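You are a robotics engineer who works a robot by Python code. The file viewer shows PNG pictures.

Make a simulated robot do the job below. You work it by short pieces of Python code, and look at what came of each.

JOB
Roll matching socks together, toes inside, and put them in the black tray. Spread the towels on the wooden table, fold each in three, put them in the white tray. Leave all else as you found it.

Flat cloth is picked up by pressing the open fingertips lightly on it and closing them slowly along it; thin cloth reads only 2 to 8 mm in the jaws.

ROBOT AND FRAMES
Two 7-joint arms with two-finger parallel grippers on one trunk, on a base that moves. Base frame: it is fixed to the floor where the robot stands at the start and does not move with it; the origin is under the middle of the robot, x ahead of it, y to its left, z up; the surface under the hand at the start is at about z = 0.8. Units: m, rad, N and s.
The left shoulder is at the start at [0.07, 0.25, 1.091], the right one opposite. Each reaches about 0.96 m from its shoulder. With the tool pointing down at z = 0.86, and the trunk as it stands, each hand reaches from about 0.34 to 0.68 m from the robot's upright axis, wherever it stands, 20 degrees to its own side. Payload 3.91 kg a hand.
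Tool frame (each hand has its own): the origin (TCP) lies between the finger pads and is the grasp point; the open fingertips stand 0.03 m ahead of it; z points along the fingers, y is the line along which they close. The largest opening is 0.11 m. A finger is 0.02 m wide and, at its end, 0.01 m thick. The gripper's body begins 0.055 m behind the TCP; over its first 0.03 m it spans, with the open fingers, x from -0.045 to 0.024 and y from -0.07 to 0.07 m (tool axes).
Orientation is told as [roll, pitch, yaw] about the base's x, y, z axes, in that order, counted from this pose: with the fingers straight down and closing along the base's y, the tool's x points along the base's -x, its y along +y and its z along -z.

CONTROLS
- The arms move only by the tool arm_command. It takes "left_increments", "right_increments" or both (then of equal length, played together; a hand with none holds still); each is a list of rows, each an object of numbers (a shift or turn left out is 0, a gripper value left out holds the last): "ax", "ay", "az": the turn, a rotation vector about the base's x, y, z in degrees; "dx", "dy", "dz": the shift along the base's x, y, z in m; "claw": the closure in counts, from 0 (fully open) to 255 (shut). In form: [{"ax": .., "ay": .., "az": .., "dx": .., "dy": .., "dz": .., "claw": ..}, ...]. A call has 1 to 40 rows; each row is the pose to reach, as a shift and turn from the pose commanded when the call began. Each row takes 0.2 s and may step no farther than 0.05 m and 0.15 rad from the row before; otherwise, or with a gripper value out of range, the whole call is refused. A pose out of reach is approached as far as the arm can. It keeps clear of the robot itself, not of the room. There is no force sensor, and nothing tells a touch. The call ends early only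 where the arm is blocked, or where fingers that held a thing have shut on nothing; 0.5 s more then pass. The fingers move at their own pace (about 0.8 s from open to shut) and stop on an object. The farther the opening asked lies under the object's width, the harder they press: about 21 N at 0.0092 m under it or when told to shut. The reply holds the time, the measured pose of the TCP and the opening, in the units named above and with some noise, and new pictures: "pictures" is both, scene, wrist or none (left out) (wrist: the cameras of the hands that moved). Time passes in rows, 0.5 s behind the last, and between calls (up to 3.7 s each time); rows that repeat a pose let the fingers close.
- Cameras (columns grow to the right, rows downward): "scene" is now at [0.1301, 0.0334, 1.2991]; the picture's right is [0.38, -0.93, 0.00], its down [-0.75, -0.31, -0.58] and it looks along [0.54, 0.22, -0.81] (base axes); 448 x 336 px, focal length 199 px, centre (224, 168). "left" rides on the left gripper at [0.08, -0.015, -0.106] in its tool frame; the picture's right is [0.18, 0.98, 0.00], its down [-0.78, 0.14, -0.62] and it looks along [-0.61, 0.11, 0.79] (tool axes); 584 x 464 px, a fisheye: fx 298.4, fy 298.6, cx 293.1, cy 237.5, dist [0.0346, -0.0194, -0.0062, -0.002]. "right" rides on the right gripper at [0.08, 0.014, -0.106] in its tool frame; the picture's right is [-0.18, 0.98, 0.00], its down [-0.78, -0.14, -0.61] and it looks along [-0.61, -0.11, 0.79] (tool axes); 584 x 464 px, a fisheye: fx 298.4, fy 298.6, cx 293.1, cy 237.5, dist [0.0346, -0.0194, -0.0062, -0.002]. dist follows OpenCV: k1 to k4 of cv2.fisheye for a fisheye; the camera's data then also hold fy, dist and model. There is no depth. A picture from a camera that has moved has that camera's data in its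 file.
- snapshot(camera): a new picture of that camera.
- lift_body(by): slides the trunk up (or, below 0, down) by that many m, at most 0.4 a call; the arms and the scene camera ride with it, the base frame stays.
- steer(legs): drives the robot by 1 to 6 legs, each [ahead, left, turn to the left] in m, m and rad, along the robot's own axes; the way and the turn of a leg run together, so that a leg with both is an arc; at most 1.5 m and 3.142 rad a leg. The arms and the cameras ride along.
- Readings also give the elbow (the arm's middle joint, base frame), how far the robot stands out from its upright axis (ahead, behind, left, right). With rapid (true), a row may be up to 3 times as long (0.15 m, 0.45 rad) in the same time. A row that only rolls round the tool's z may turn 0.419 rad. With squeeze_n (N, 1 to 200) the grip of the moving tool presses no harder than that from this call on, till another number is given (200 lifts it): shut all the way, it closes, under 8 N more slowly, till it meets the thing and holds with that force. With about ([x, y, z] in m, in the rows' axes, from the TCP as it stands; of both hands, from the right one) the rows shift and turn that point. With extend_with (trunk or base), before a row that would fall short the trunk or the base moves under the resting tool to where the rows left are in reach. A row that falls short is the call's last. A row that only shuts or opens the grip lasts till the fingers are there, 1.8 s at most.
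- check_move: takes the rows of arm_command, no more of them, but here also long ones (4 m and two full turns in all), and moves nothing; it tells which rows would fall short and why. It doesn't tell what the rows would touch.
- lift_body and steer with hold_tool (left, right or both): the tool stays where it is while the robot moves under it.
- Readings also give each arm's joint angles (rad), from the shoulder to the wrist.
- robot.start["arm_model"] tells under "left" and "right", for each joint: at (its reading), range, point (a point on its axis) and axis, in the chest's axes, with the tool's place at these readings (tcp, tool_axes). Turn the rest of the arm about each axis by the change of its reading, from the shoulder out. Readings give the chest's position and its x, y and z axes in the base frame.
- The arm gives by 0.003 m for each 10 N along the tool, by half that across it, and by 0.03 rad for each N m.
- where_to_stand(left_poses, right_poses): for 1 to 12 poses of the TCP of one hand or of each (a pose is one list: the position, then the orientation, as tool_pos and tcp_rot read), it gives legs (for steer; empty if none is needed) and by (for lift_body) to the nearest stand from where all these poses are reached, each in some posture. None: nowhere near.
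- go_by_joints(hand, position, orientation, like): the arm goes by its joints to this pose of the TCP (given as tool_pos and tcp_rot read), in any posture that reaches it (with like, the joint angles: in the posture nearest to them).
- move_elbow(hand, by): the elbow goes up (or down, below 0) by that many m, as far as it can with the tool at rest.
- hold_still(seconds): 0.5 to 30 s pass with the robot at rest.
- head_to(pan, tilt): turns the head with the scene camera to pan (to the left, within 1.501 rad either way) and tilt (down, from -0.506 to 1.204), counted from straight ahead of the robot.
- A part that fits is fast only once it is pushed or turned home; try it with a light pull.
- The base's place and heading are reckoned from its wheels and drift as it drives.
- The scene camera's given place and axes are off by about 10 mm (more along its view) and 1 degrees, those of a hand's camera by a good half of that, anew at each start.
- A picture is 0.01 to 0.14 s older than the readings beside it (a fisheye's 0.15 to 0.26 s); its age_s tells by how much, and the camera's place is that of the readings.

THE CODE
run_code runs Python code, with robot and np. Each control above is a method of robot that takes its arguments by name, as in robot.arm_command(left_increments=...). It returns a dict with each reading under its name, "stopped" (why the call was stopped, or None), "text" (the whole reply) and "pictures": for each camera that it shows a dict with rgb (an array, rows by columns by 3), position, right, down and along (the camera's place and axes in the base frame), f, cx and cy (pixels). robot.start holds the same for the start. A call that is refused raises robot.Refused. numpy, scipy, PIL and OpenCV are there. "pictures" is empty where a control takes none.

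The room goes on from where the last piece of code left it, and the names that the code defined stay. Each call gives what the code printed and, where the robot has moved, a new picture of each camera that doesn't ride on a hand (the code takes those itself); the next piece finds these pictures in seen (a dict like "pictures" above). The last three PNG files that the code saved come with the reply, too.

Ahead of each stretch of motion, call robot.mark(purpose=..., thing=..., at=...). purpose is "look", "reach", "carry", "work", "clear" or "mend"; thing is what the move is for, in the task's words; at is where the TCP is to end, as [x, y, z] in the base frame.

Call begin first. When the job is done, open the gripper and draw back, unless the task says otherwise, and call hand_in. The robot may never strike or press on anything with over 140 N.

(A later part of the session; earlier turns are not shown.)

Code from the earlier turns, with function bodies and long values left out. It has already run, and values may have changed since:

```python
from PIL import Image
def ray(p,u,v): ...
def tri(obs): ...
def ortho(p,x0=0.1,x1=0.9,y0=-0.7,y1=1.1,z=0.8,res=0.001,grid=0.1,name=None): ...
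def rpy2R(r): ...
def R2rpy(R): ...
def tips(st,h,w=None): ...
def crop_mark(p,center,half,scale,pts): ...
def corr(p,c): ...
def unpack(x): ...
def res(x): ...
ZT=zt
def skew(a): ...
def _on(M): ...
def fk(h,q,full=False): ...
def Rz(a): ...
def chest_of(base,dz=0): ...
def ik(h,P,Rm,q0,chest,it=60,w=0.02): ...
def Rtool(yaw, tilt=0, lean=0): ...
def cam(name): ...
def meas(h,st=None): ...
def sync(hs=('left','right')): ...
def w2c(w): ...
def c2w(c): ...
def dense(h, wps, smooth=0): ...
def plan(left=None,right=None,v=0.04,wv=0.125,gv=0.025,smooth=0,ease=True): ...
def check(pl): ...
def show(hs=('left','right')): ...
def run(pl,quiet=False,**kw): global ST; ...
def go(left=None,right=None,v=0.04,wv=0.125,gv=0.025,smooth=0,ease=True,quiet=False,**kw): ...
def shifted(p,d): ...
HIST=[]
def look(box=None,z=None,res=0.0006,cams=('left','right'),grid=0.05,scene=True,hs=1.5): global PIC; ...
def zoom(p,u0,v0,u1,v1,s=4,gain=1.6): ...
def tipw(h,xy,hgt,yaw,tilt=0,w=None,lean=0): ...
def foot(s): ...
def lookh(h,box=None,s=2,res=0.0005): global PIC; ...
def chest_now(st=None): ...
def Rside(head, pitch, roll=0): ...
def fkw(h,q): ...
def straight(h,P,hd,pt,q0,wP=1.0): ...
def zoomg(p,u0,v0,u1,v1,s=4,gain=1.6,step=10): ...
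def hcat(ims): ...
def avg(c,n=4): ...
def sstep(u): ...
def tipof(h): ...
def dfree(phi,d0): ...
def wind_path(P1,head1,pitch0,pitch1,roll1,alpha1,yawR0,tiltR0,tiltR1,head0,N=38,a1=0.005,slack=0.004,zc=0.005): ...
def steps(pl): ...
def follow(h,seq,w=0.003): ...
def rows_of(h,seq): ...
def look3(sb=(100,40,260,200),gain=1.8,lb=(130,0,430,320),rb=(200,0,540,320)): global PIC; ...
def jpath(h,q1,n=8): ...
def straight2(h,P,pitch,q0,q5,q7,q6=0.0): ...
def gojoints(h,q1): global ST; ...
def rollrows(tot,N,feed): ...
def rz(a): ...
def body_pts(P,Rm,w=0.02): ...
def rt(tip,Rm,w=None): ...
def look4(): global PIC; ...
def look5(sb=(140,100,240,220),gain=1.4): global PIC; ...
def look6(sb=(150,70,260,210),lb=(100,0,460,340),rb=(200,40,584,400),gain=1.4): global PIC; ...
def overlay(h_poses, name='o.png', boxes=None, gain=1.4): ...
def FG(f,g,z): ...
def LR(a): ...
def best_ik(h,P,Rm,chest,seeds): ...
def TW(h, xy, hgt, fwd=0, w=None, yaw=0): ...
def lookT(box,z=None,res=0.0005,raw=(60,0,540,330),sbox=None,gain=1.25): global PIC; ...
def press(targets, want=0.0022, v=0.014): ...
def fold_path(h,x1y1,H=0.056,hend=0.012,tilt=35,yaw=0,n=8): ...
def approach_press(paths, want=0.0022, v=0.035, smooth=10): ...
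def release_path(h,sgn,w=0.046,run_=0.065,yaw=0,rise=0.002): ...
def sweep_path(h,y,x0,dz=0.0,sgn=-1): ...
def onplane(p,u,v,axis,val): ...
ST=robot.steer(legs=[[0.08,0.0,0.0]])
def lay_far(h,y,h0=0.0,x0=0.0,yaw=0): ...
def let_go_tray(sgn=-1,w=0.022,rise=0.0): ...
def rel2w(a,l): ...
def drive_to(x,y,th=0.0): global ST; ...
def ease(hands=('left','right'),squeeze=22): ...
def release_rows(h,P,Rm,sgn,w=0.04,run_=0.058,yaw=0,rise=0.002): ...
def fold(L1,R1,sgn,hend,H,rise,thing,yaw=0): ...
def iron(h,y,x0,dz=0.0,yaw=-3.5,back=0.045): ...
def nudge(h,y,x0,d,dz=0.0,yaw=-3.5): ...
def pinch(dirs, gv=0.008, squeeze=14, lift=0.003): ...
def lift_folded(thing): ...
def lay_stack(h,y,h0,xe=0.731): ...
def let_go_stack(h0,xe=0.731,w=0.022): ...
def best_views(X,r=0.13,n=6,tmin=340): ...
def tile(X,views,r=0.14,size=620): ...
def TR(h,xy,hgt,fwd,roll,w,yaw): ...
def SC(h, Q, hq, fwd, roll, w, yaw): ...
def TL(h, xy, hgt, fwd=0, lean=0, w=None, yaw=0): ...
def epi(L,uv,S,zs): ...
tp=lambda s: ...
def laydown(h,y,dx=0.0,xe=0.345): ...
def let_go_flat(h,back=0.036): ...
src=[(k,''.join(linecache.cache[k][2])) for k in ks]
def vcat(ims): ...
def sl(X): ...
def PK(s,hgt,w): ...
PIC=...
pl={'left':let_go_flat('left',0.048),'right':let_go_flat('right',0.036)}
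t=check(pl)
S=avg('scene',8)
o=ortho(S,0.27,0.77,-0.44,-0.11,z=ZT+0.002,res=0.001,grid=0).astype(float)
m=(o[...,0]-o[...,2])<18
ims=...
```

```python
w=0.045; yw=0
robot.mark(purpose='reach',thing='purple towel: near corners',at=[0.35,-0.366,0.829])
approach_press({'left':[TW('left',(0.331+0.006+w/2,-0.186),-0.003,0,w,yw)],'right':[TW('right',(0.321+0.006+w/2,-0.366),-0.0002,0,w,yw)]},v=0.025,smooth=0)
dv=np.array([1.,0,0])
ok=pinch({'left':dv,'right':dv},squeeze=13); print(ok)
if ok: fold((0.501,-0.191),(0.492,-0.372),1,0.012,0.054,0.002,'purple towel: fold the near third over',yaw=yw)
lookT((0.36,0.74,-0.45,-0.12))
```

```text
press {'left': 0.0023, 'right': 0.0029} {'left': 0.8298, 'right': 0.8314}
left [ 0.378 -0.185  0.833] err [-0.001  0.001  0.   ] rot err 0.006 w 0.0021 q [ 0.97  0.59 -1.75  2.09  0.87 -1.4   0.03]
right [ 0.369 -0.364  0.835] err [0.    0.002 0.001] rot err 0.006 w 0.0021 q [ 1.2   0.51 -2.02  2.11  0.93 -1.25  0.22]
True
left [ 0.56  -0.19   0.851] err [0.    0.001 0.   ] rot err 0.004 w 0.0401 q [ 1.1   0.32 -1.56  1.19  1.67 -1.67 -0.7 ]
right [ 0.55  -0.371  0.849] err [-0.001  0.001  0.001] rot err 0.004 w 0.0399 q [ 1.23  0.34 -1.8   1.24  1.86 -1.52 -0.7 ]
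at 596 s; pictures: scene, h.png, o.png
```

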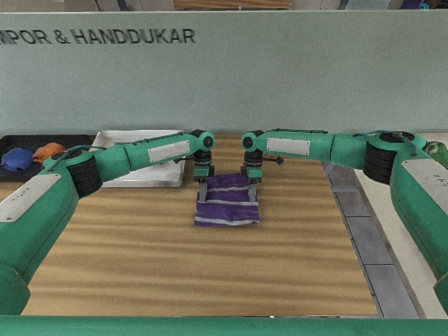

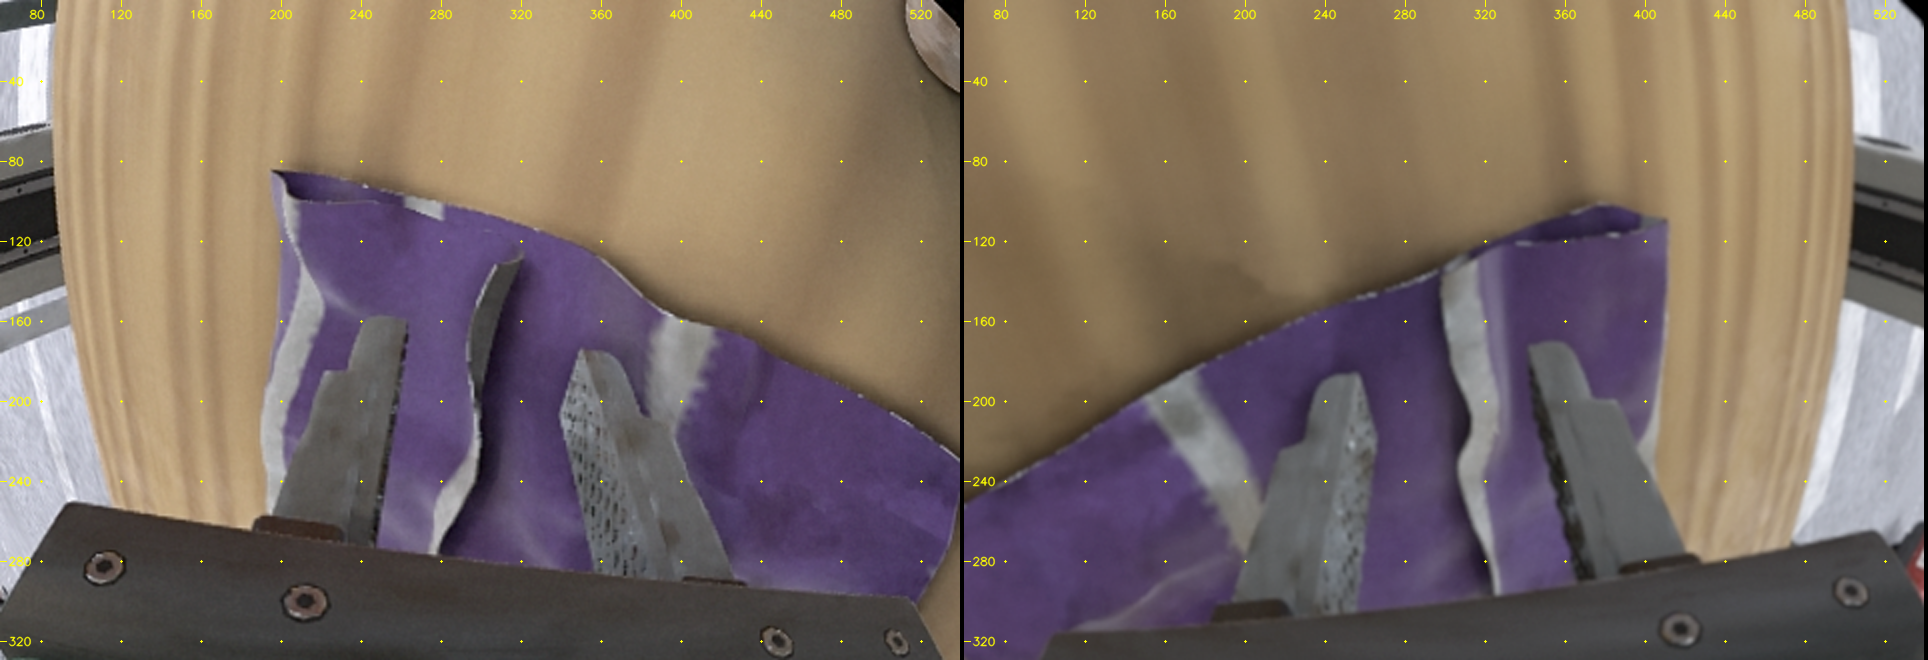

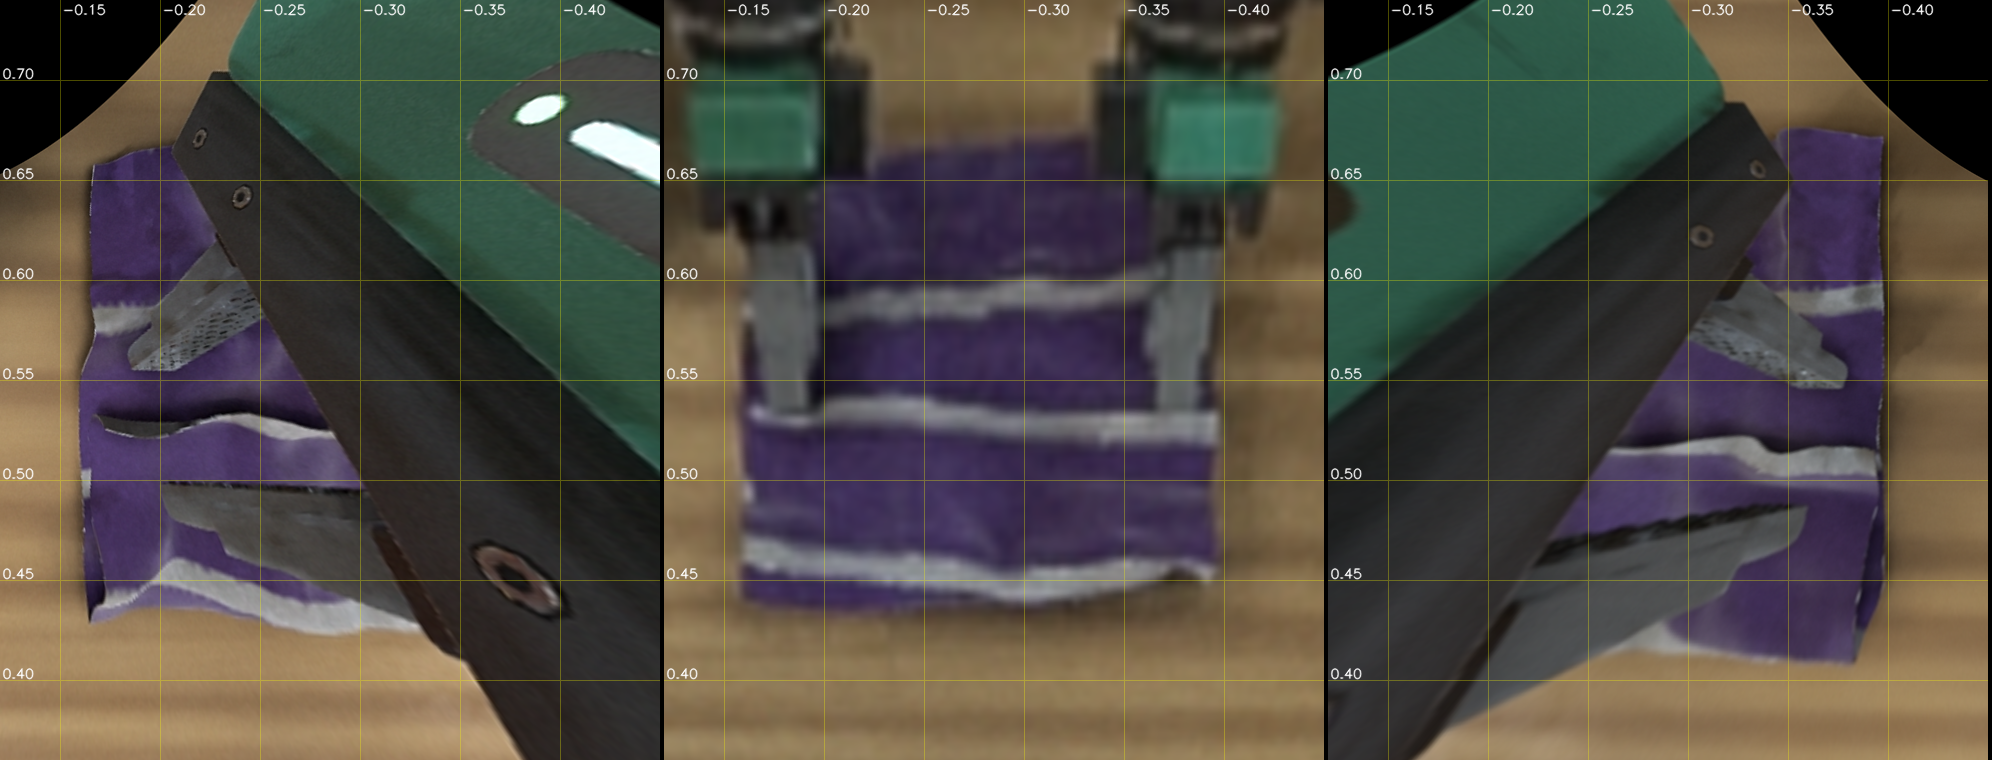

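```python
w=0.044; yw=1
robot.mark(purpose='reach',thing='purple towel: far corners',at=[0.642,-0.373,0.829])
pl=plan(left=[TW('left',(0.578,-0.19),0.044,-20,w,yw),TW('left',(0.634,-0.188),0.036,0,w,yw)],right=[TW('right',(0.573,-0.372),0.044,-20,w,yw),TW('right',(0.642,-0.374),0.036,0,w,yw)],v=0.03,smooth=8); t=check(pl); print(t[:300])
if 'every row is in reach' in t:
    run(pl); lookT((0.40,0.74,-0.45,-0.12))
```

```text
every row is in reach
left [ 0.634 -0.187  0.867] err [-0.     0.001  0.   ] rot err 0.003 w 0.0433 q [ 1.19  0.41 -1.61  1.43  1.24 -1.33 -0.5 ]
right [ 0.642 -0.372  0.865] err [-0.     0.002  0.001] rot err 0.005 w 0.0435 q [ 1.35  0.39 -1.86  1.4   1.41 -1.17 -0.51]
at 598 s; pictures: scene, h.png, o.png
```

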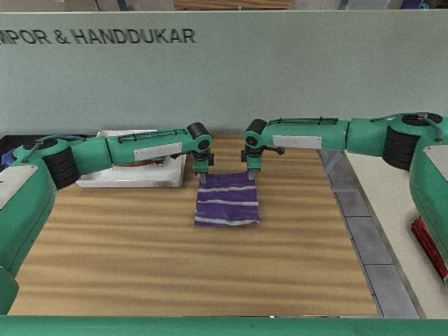

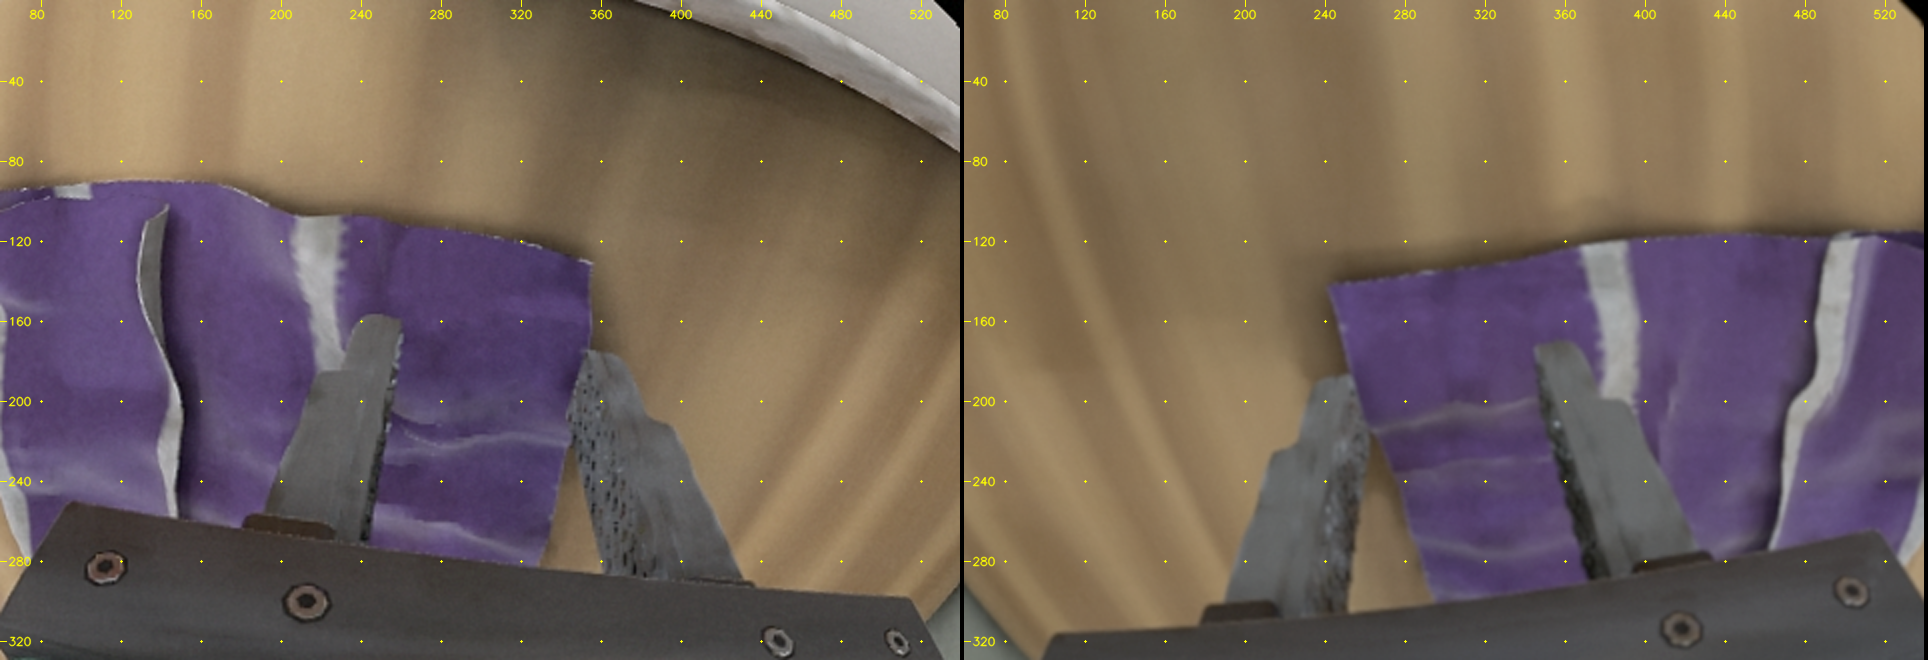

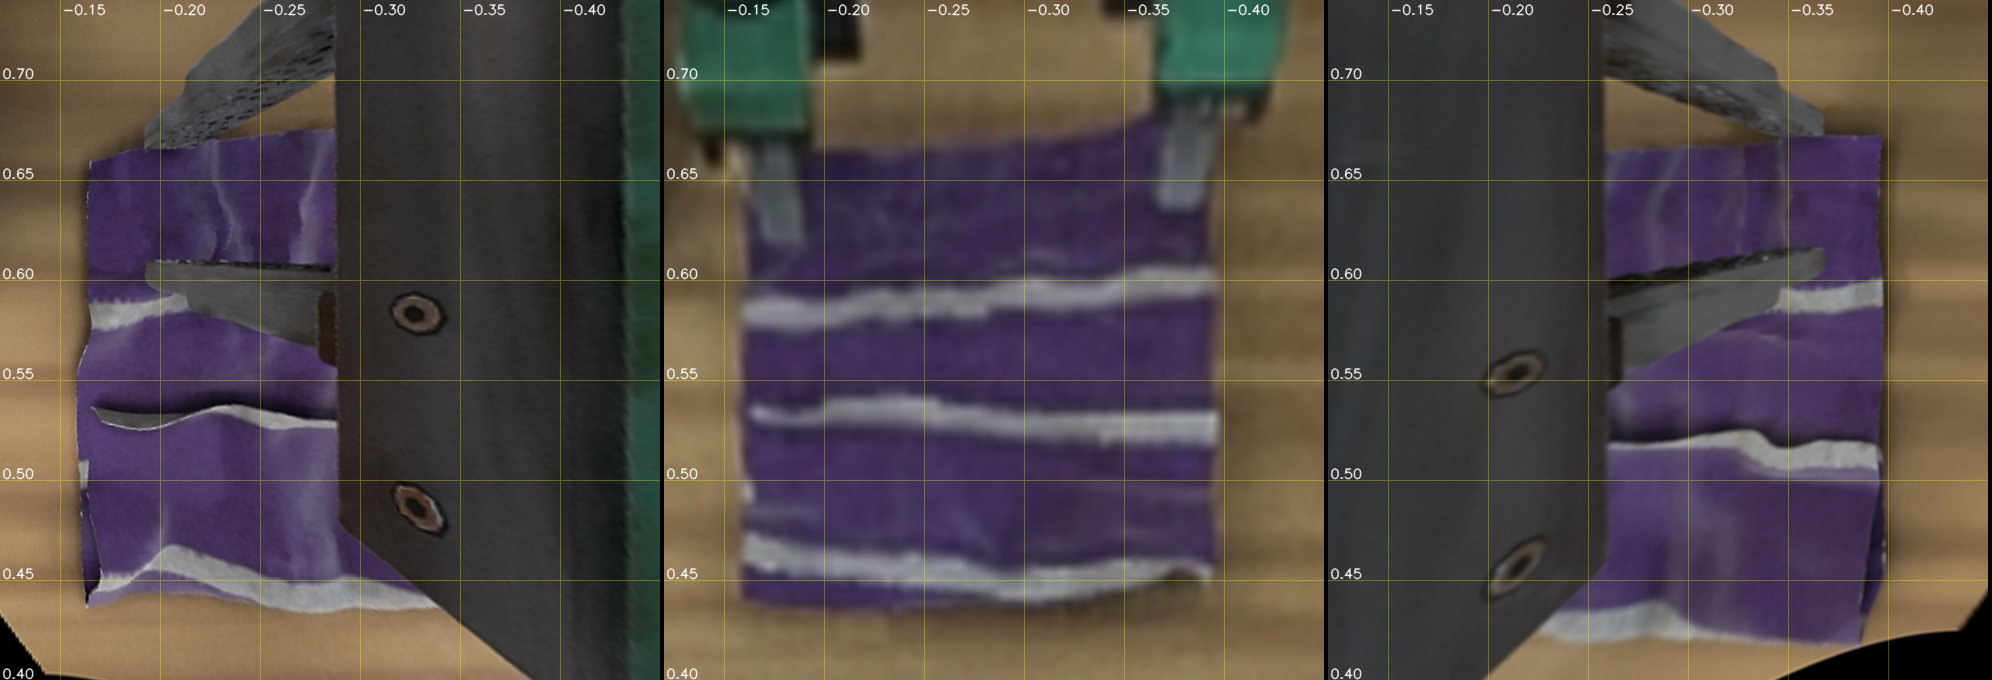

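```python
w=0.044; yw=1
approach_press({'left':[TW('left',(0.664-0.006-w/2,-0.186),-0.0008,0,w,yw)],'right':[TW('right',(0.672-0.006-w/2,-0.374),-0.0012,0,w,yw)]},v=0.025,smooth=0)
dv=-np.array([np.cos(np.radians(yw)),np.sin(np.radians(yw)),0])
ok=pinch({'left':dv,'right':dv},squeeze=13); print(ok)
if ok: fold((0.484,-0.185),(0.476,-0.372),-1,0.025,0.06,0.008,'purple towel: fold the far third over',yaw=-1)
lookT((0.36,0.64,-0.45,-0.12),z=ZT+0.008)
```

```text
press {'left': 0.0024, 'right': 0.0021} {'left': 0.8321, 'right': 0.8296}
left [ 0.617 -0.186  0.835] err [-0.  0. -0.] rot err 0.007 w 0.0021 q [ 1.13  0.42 -1.63  1.44  1.19 -1.29 -0.47]
right [ 0.625 -0.373  0.833] err [0.    0.001 0.   ] rot err 0.003 w 0.0021 q [ 1.31  0.39 -1.89  1.41  1.37 -1.12 -0.48]
True
left [ 0.425 -0.183  0.87 ] err [-0.001  0.001 -0.   ] rot err 0.006 w 0.0397 q [ 0.98  0.59 -1.88  2.22  0.18 -1.54  0.24]
right [ 0.417 -0.37   0.868] err [-0.001  0.001  0.   ] rot err 0.002 w 0.0405 q [ 1.19  0.48 -2.12  2.22  0.27 -1.54  0.51]
at 606 s; pictures: scene, h.png, o.png
```

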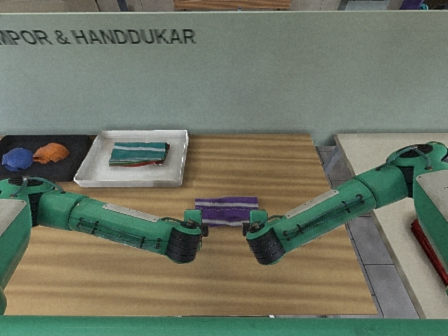

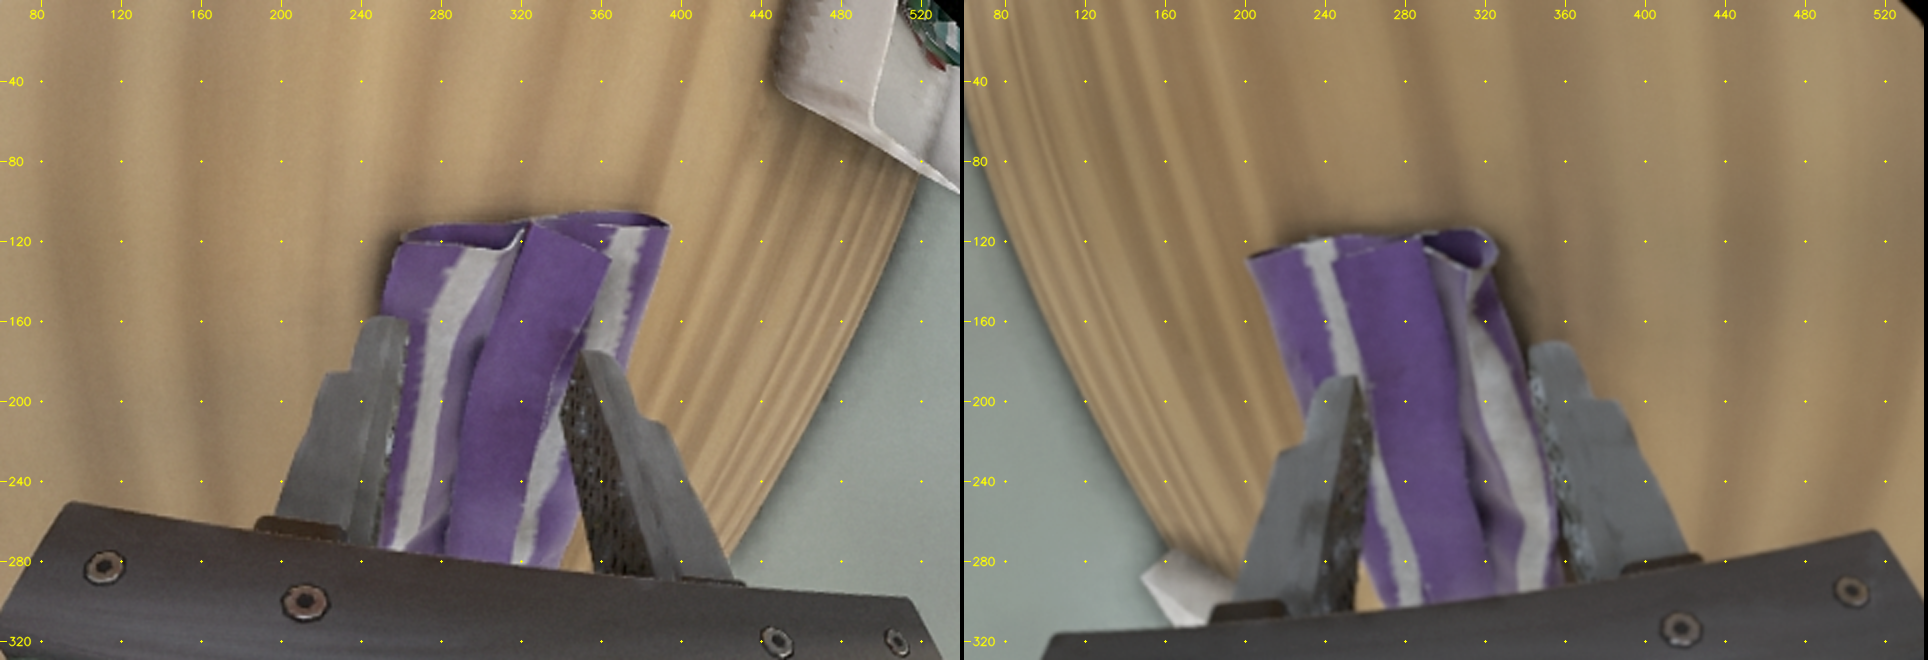

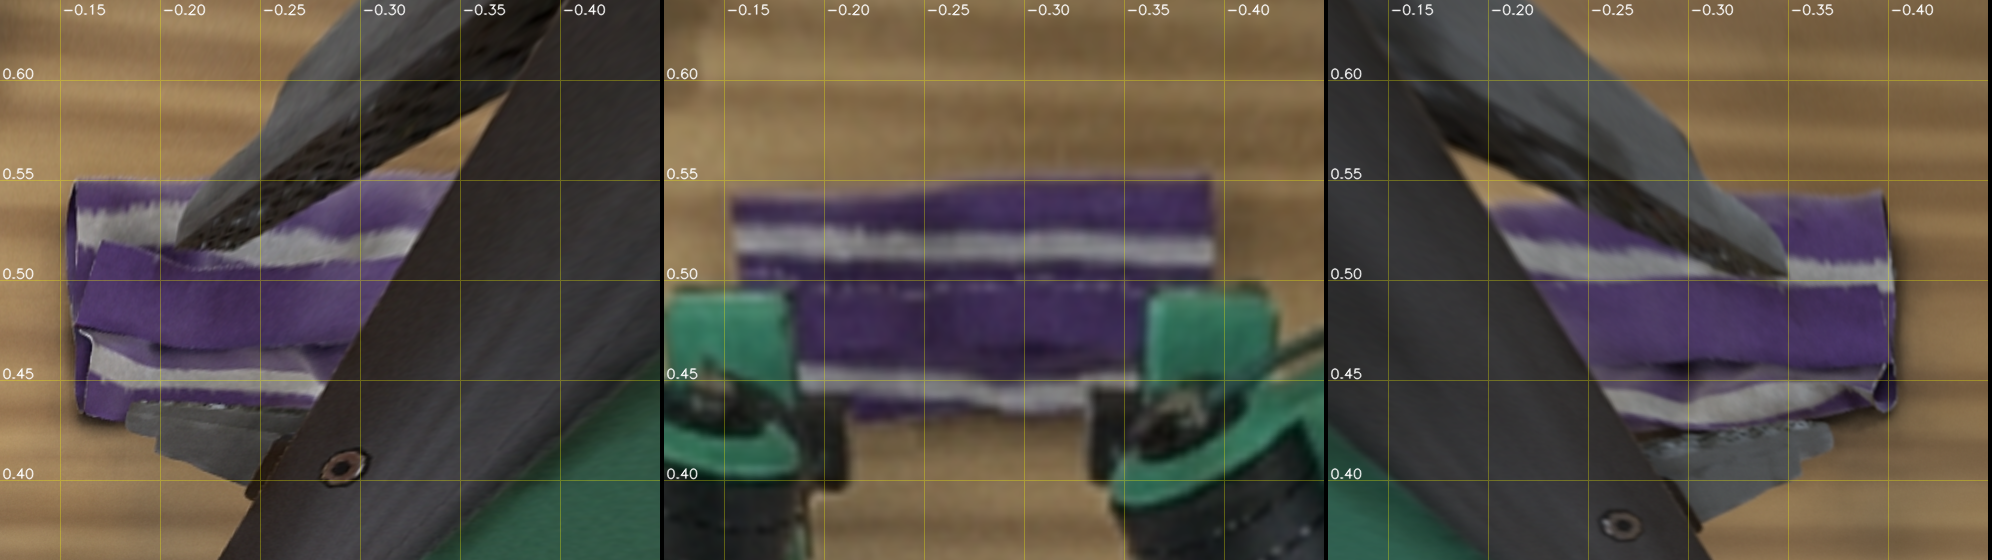

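```python
for k,s in src:
    if ('sweep_path(' in s or 'nudge(' in s) and 'linecache' not in s and 'inspect' not in s: print('-----',k); print('\n'.join(l for l in s.split('\n') if not l.startswith('    return'))[:1000])
Image.fromarray(hcat([zoomg(PIC['left'],240,90,410,290,5,1.5,20),zoomg(PIC['right'],190,100,370,300,5,1.5,20)])).save('h2.png')
```

```text
----- code136

----- code156

    run(seq); lookT((0
at 606 s; pictures: h2.png
```

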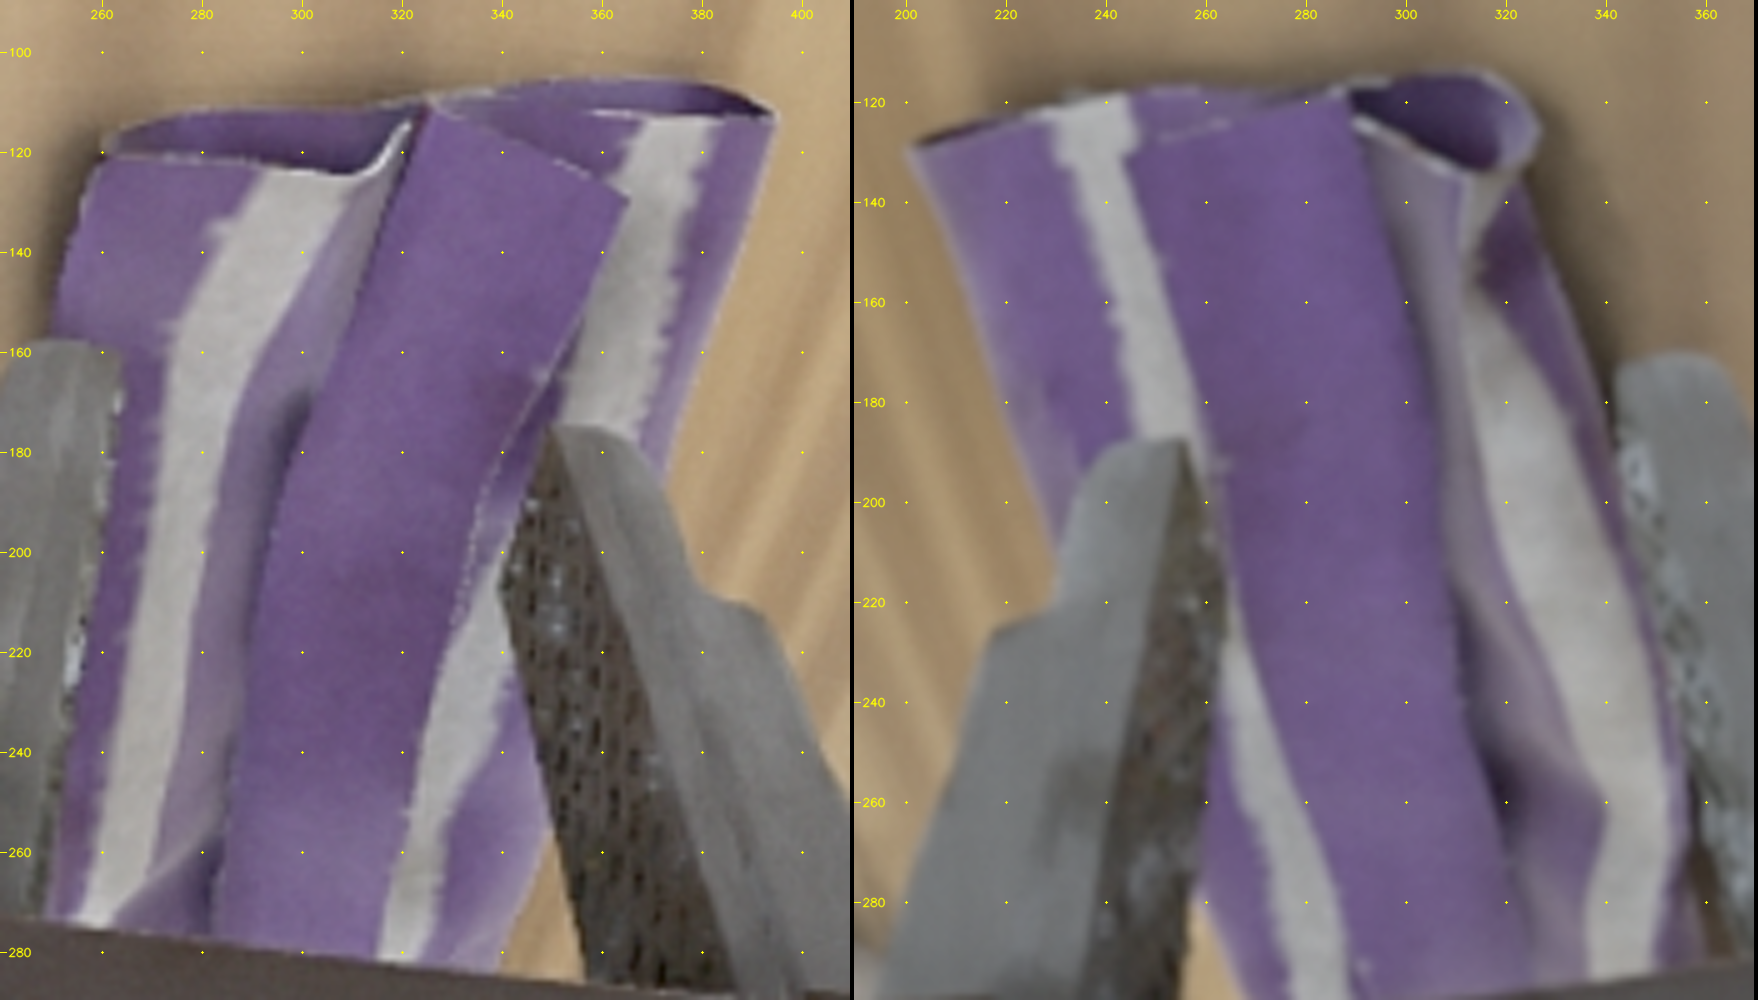

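```python
Wl=sweep_path('left',-0.198,0.526,0.0005); Wr=sweep_path('right',-0.36,0.518,0.0)
Wl+=[TW('left',(0.424,-0.192),0.045,0,0.02),TW('left',(0.44,-0.188),0.056,0,0.05)]; Wr+=[TW('right',(0.416,-0.366),0.045,0,0.02),TW('right',(0.438,-0.371),0.056,0,0.05)]
pl=plan(left=Wl,right=Wr,v=0.015,wv=0.125,gv=0.02,smooth=4); t=check(pl); print(len(pl['left']),t[:300])
print(np.array([np.r_[tp(s),s[2]] for s in pl['left']]).round(3))
if 'every row is in reach' in t:
    robot.mark(purpose='mend',thing='purple towel: smooth the turned-back edge',at=[float(x) for x in pl['right'][-1][0]])
    run(pl); lookT((0.36,0.64,-0.45,-0.12),z=ZT+0.012,raw=(140,50,460,310))
```

```text
20 every row is in reach
[[ 0.448 -0.186  0.845  0.036]
 [ 0.46  -0.189  0.846  0.029]
 [ 0.471 -0.192  0.848  0.021]
 [ 0.483 -0.196  0.849  0.014]
 [ 0.494 -0.198  0.849  0.008]
 [ 0.506 -0.198  0.844  0.006]
 [ 0.518 -0.198  0.839  0.005]
 [ 0.526 -0.198  0.83   0.004]
 [ 0.526 -0.198  0.816  0.004]
 [ 0.52  -0.198  0.806  0.004]
 [ 0.505 -0.198  0.807  0.004]
 [ 0.492 -0.198  0.813  0.004]
 [ 0.479 -0.198  0.82   0.004]
 [ 0.466 -0.198  0.826  0.004]
 [ 0.451 -0.198  0.827  0.004]
 [ 0.437 -0.198  0.828  0.004]
 [ 0.427 -0.196  0.835  0.01 ]
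 [ 0.426 -0.192  0.847  0.024]
 [ 0.435 -0.189  0.853  0.041]
 [ 0.44  -0.188  0.856  0.05 ]]
left [ 0.439 -0.187  0.887] err [-0.001  0.001  0.   ] rot err 0.006 w 0.05 q [ 1.11  0.59 -1.68  2.04  1.05 -1.43 -0.06]
right [ 0.438 -0.37   0.885] err [-0.     0.001  0.001] rot err 0.005 w 0.0504 q [ 1.34  0.54 -1.96  2.05  1.15 -1.23  0.05]
at 611 s; pictures: scene, h.png, o.png
```

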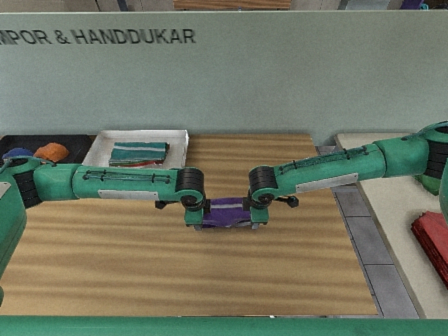

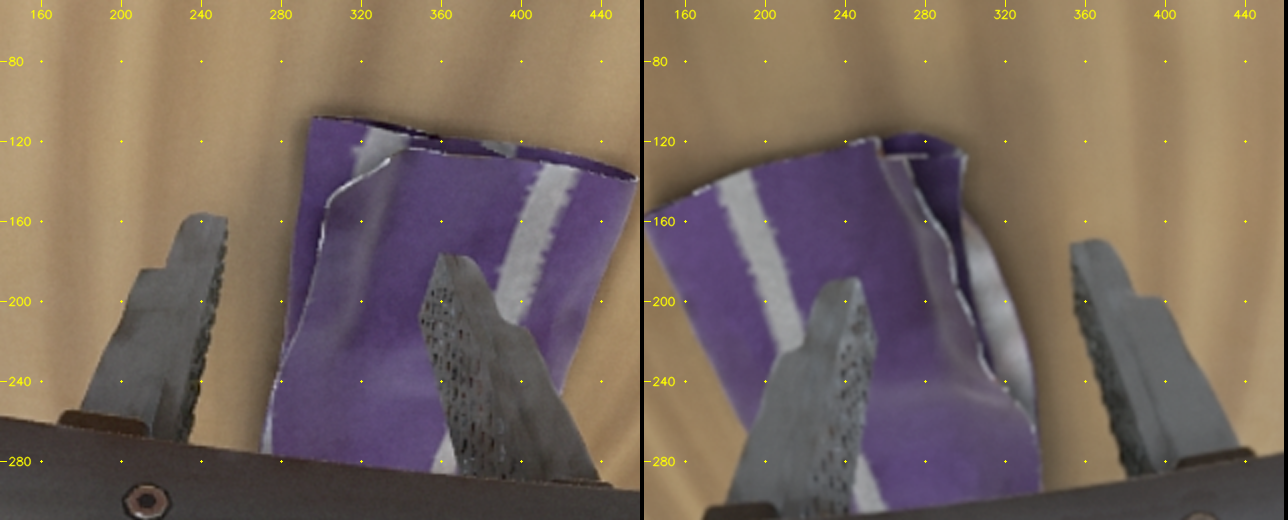

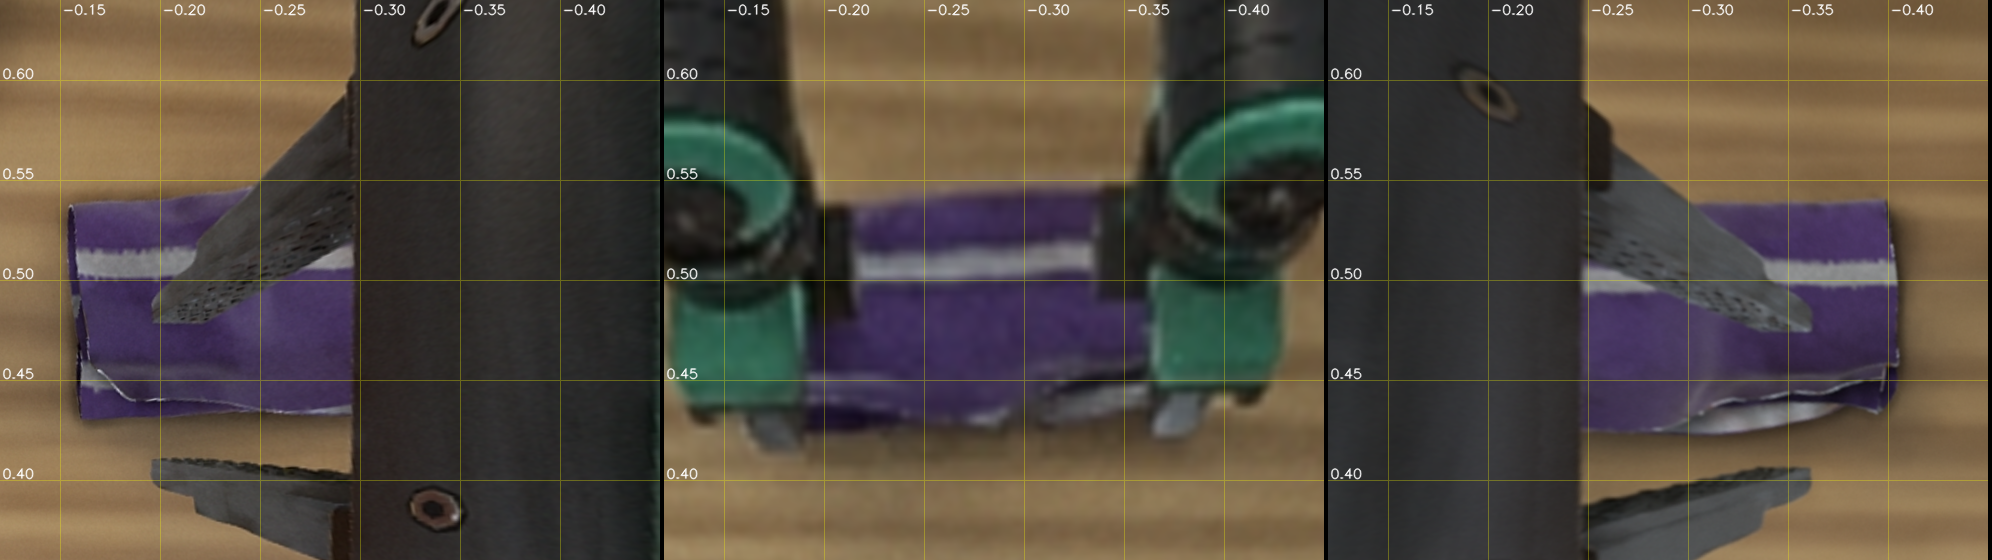

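```python
w=0.048; yw=0.5
robot.mark(purpose='reach',thing='folded purple towel: its folded edge',at=[0.444,-0.372,0.83])
approach_press({'left':[TW('left',(0.4435,-0.187),-0.0003,-1.5,w,yw)],'right':[TW('right',(0.4455,-0.372),0.0005,-1.5,w,yw)]},v=0.025,smooth=0)
dv=np.array([1.,0,0])
ok=pinch({'left':dv,'right':dv},squeeze=14); print(ok)
lookT((0.36,0.64,-0.45,-0.12),z=ZT+0.008,raw=(100,80,520,310))
```

```text
press {'left': 0.0023, 'right': 0.0027} {'left': 0.8325, 'right': 0.8319}
left [ 0.465 -0.186  0.836] err [-0.     0.001  0.   ] rot err 0.003 w 0.0027 q [ 1.05  0.55 -1.69  1.88  1.04 -1.35 -0.15]
right [ 0.467 -0.37   0.836] err [-0.001  0.001  0.001] rot err 0.008 w 0.0027 q [ 1.28  0.5  -1.97  1.87  1.16 -1.16 -0.07]
True
at 615 s; pictures: scene, h.png, o.png
```

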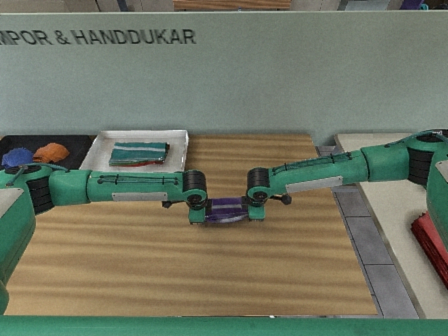

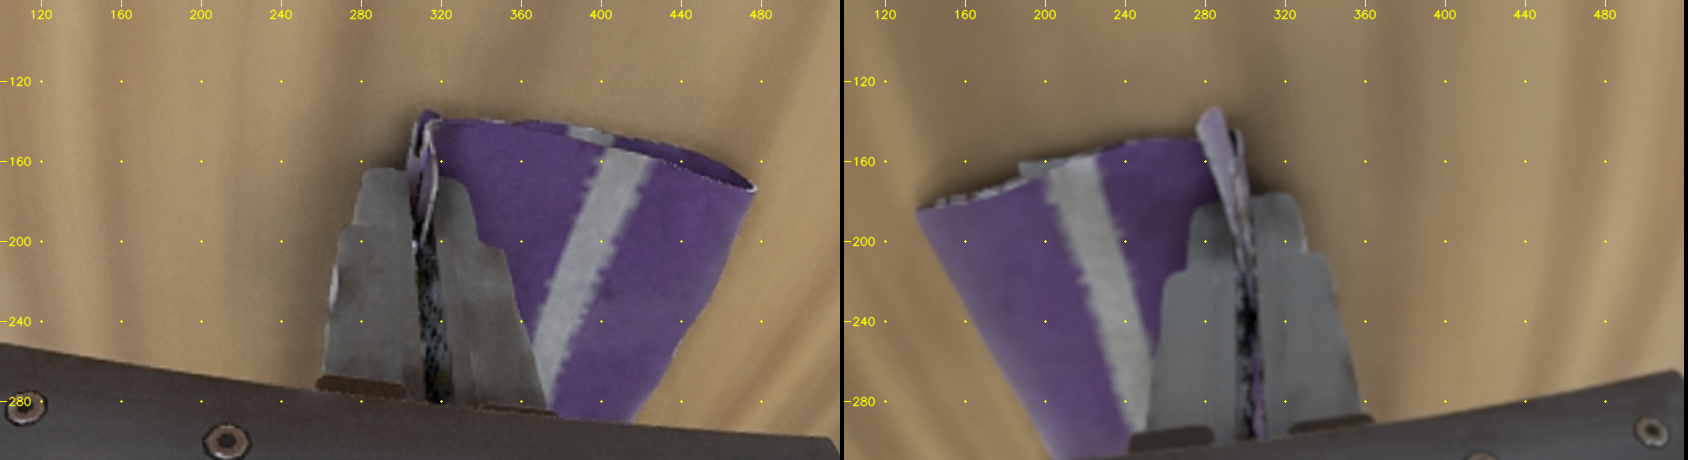

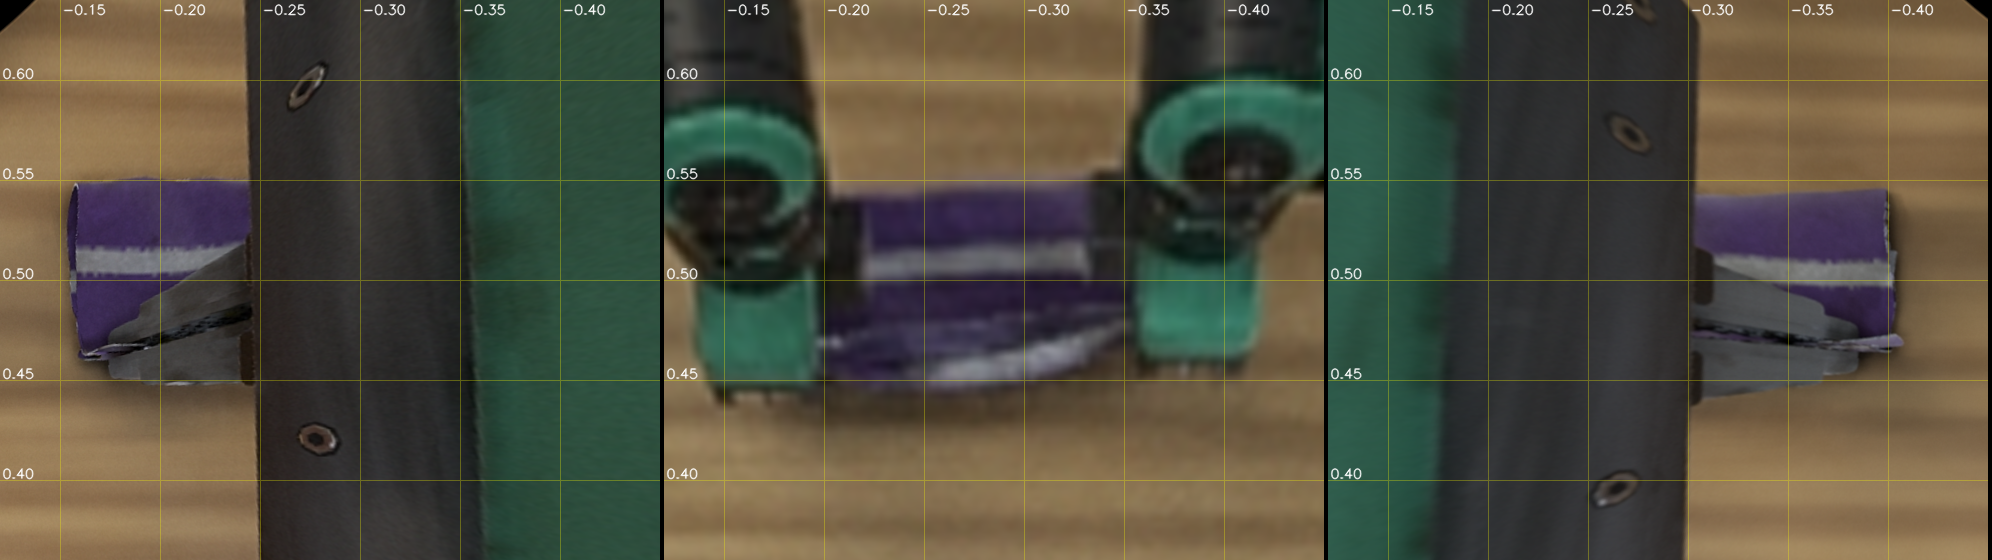

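```python
span=lift_folded('folded purple towel'); print(span)
if all(0.0015<ST[h+'_gripper_width']<0.006 for h in('left','right')):
    drive_to(0.015,0.122); show()
    lookT((0.56,0.9,-0.1,0.36),z=ZT+0.028,res=0.0007)
```

```text
left [ 0.542 -0.182  1.004] err [-0.     0.001  0.001] rot err 0.005 w 0.0027 q [ 1.3   0.61 -1.61  2.1   0.86 -1.5  -0.03]
right [ 0.542 -0.368  1.002] err [-0.001  0.001  0.   ] rot err 0.003 w 0.0027 q [ 1.55  0.56 -1.89  2.1   0.95 -1.32  0.11]
0.1860108104949546
steer None [0.0139, 0.1341, -0.007]
left [0.539 0.227 1.003] err [0. 0. 0.] rot err 0.000 w 0.0027 q [ 1.3   0.61 -1.61  2.1   0.86 -1.5  -0.03]
right [0.538 0.041 1.001] err [0. 0. 0.] rot err 0.000 w 0.0027 q [ 1.55  0.56 -1.89  2.1   0.95 -1.32  0.11]
at 620 s; pictures: scene, h.png, o.png
```

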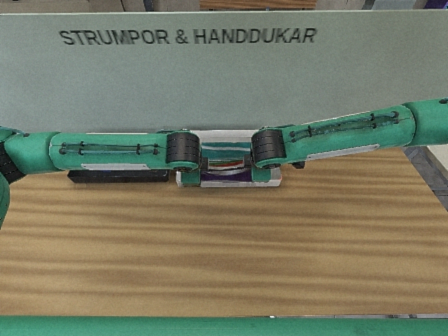

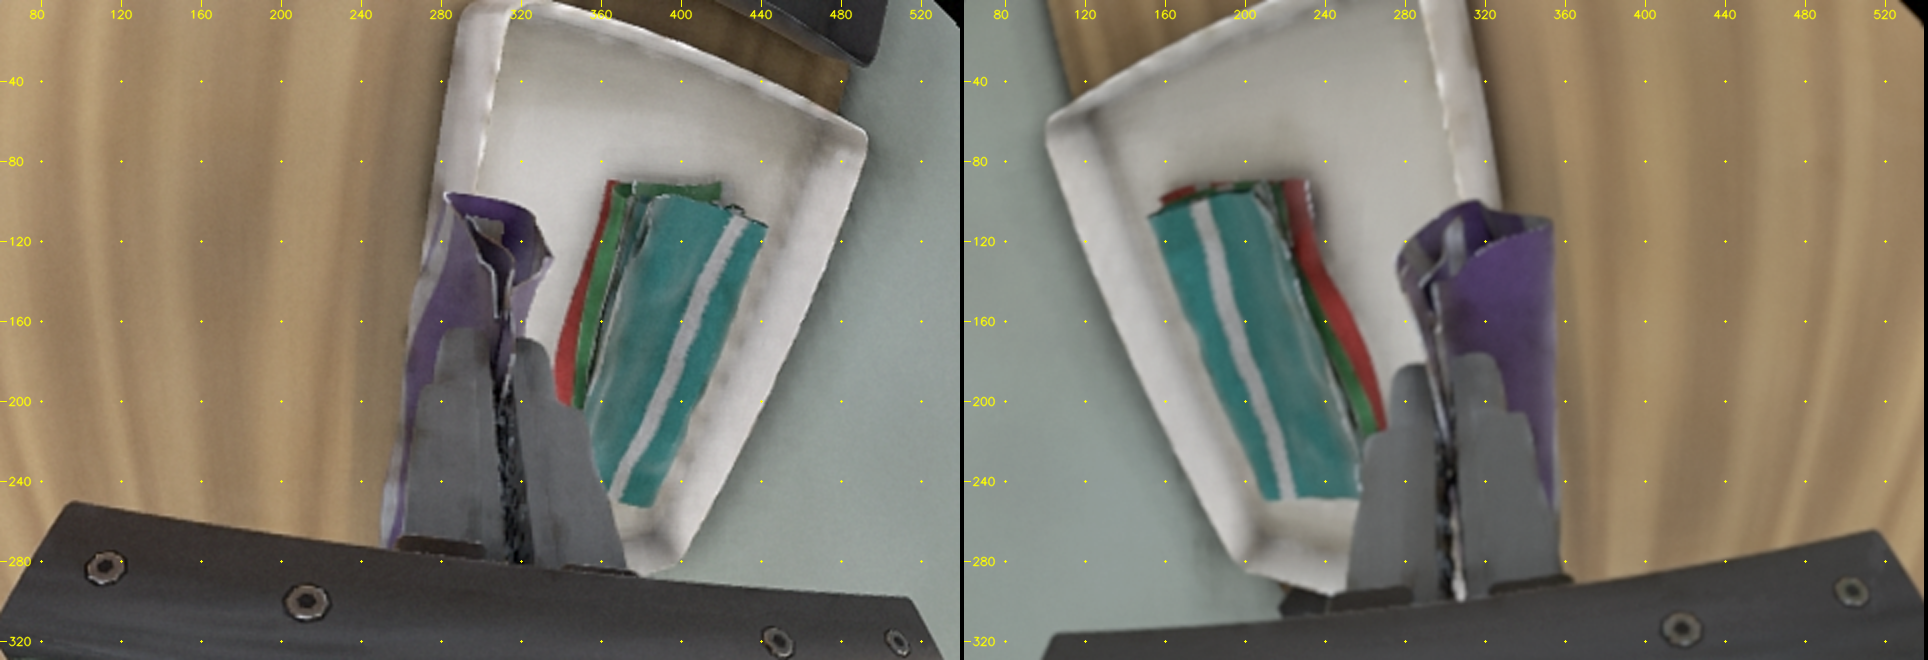

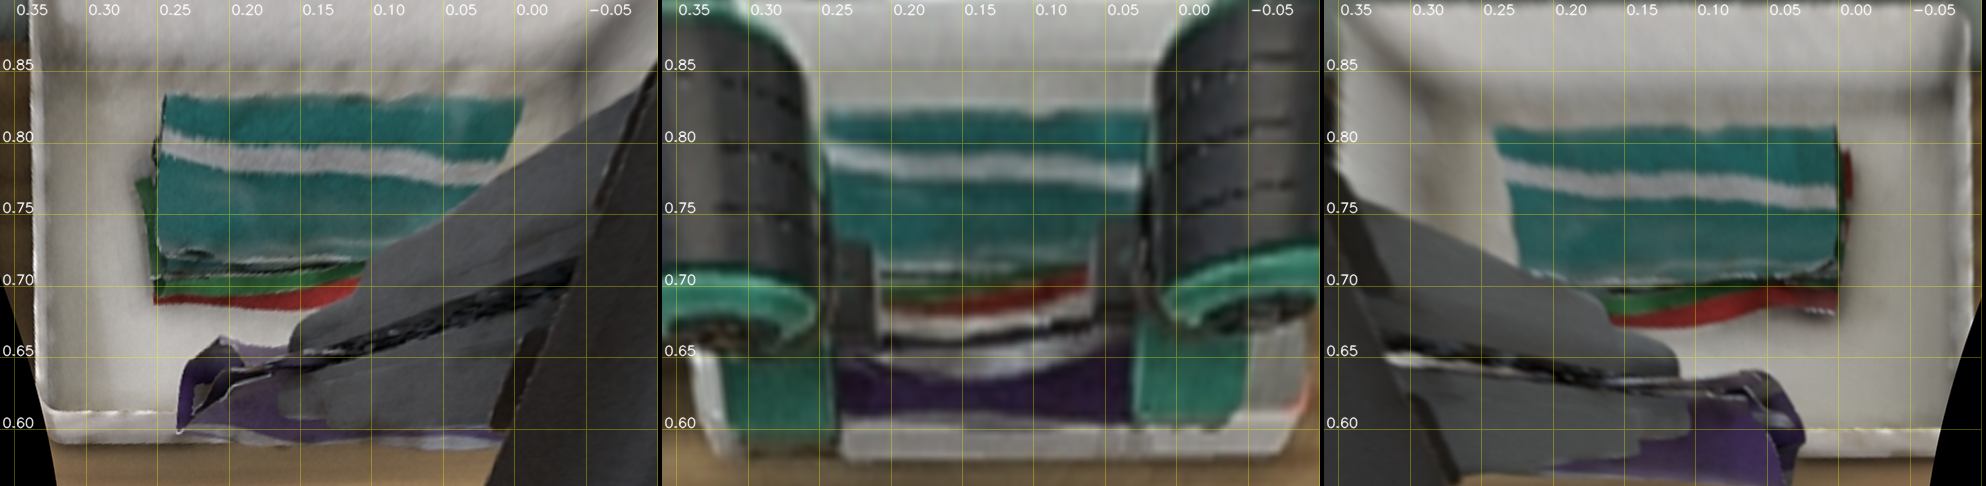

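```python
h0=0.029; yc=0.125
pl=plan(left=lay_stack('left',yc+span/2,h0,0.739),right=lay_stack('right',yc-span/2,h0,0.733),v=0.027,smooth=8); t=check(pl); print(t[:300])
if 'every row is in reach' in t:
    robot.mark(purpose='carry',thing='folded purple towel',at=[0.719,yc-span/2,0.873])
    run(pl); lookT((0.56,0.9,-0.1,0.36),z=ZT+0.04,res=0.0007)
```

```text
every row is in reach
left [0.725 0.217 0.874] err [-0.    -0.001 -0.001] rot err 0.005 w 0.0027 q [ 1.18  0.39 -1.63  1.38  0.77 -1.09 -0.34]
right [0.718 0.031 0.873] err [-0.001 -0.001  0.   ] rot err 0.003 w 0.0027 q [ 1.36  0.39 -1.92  1.41  0.89 -0.94 -0.21]
at 624 s; pictures: scene, h.png, o.png
```

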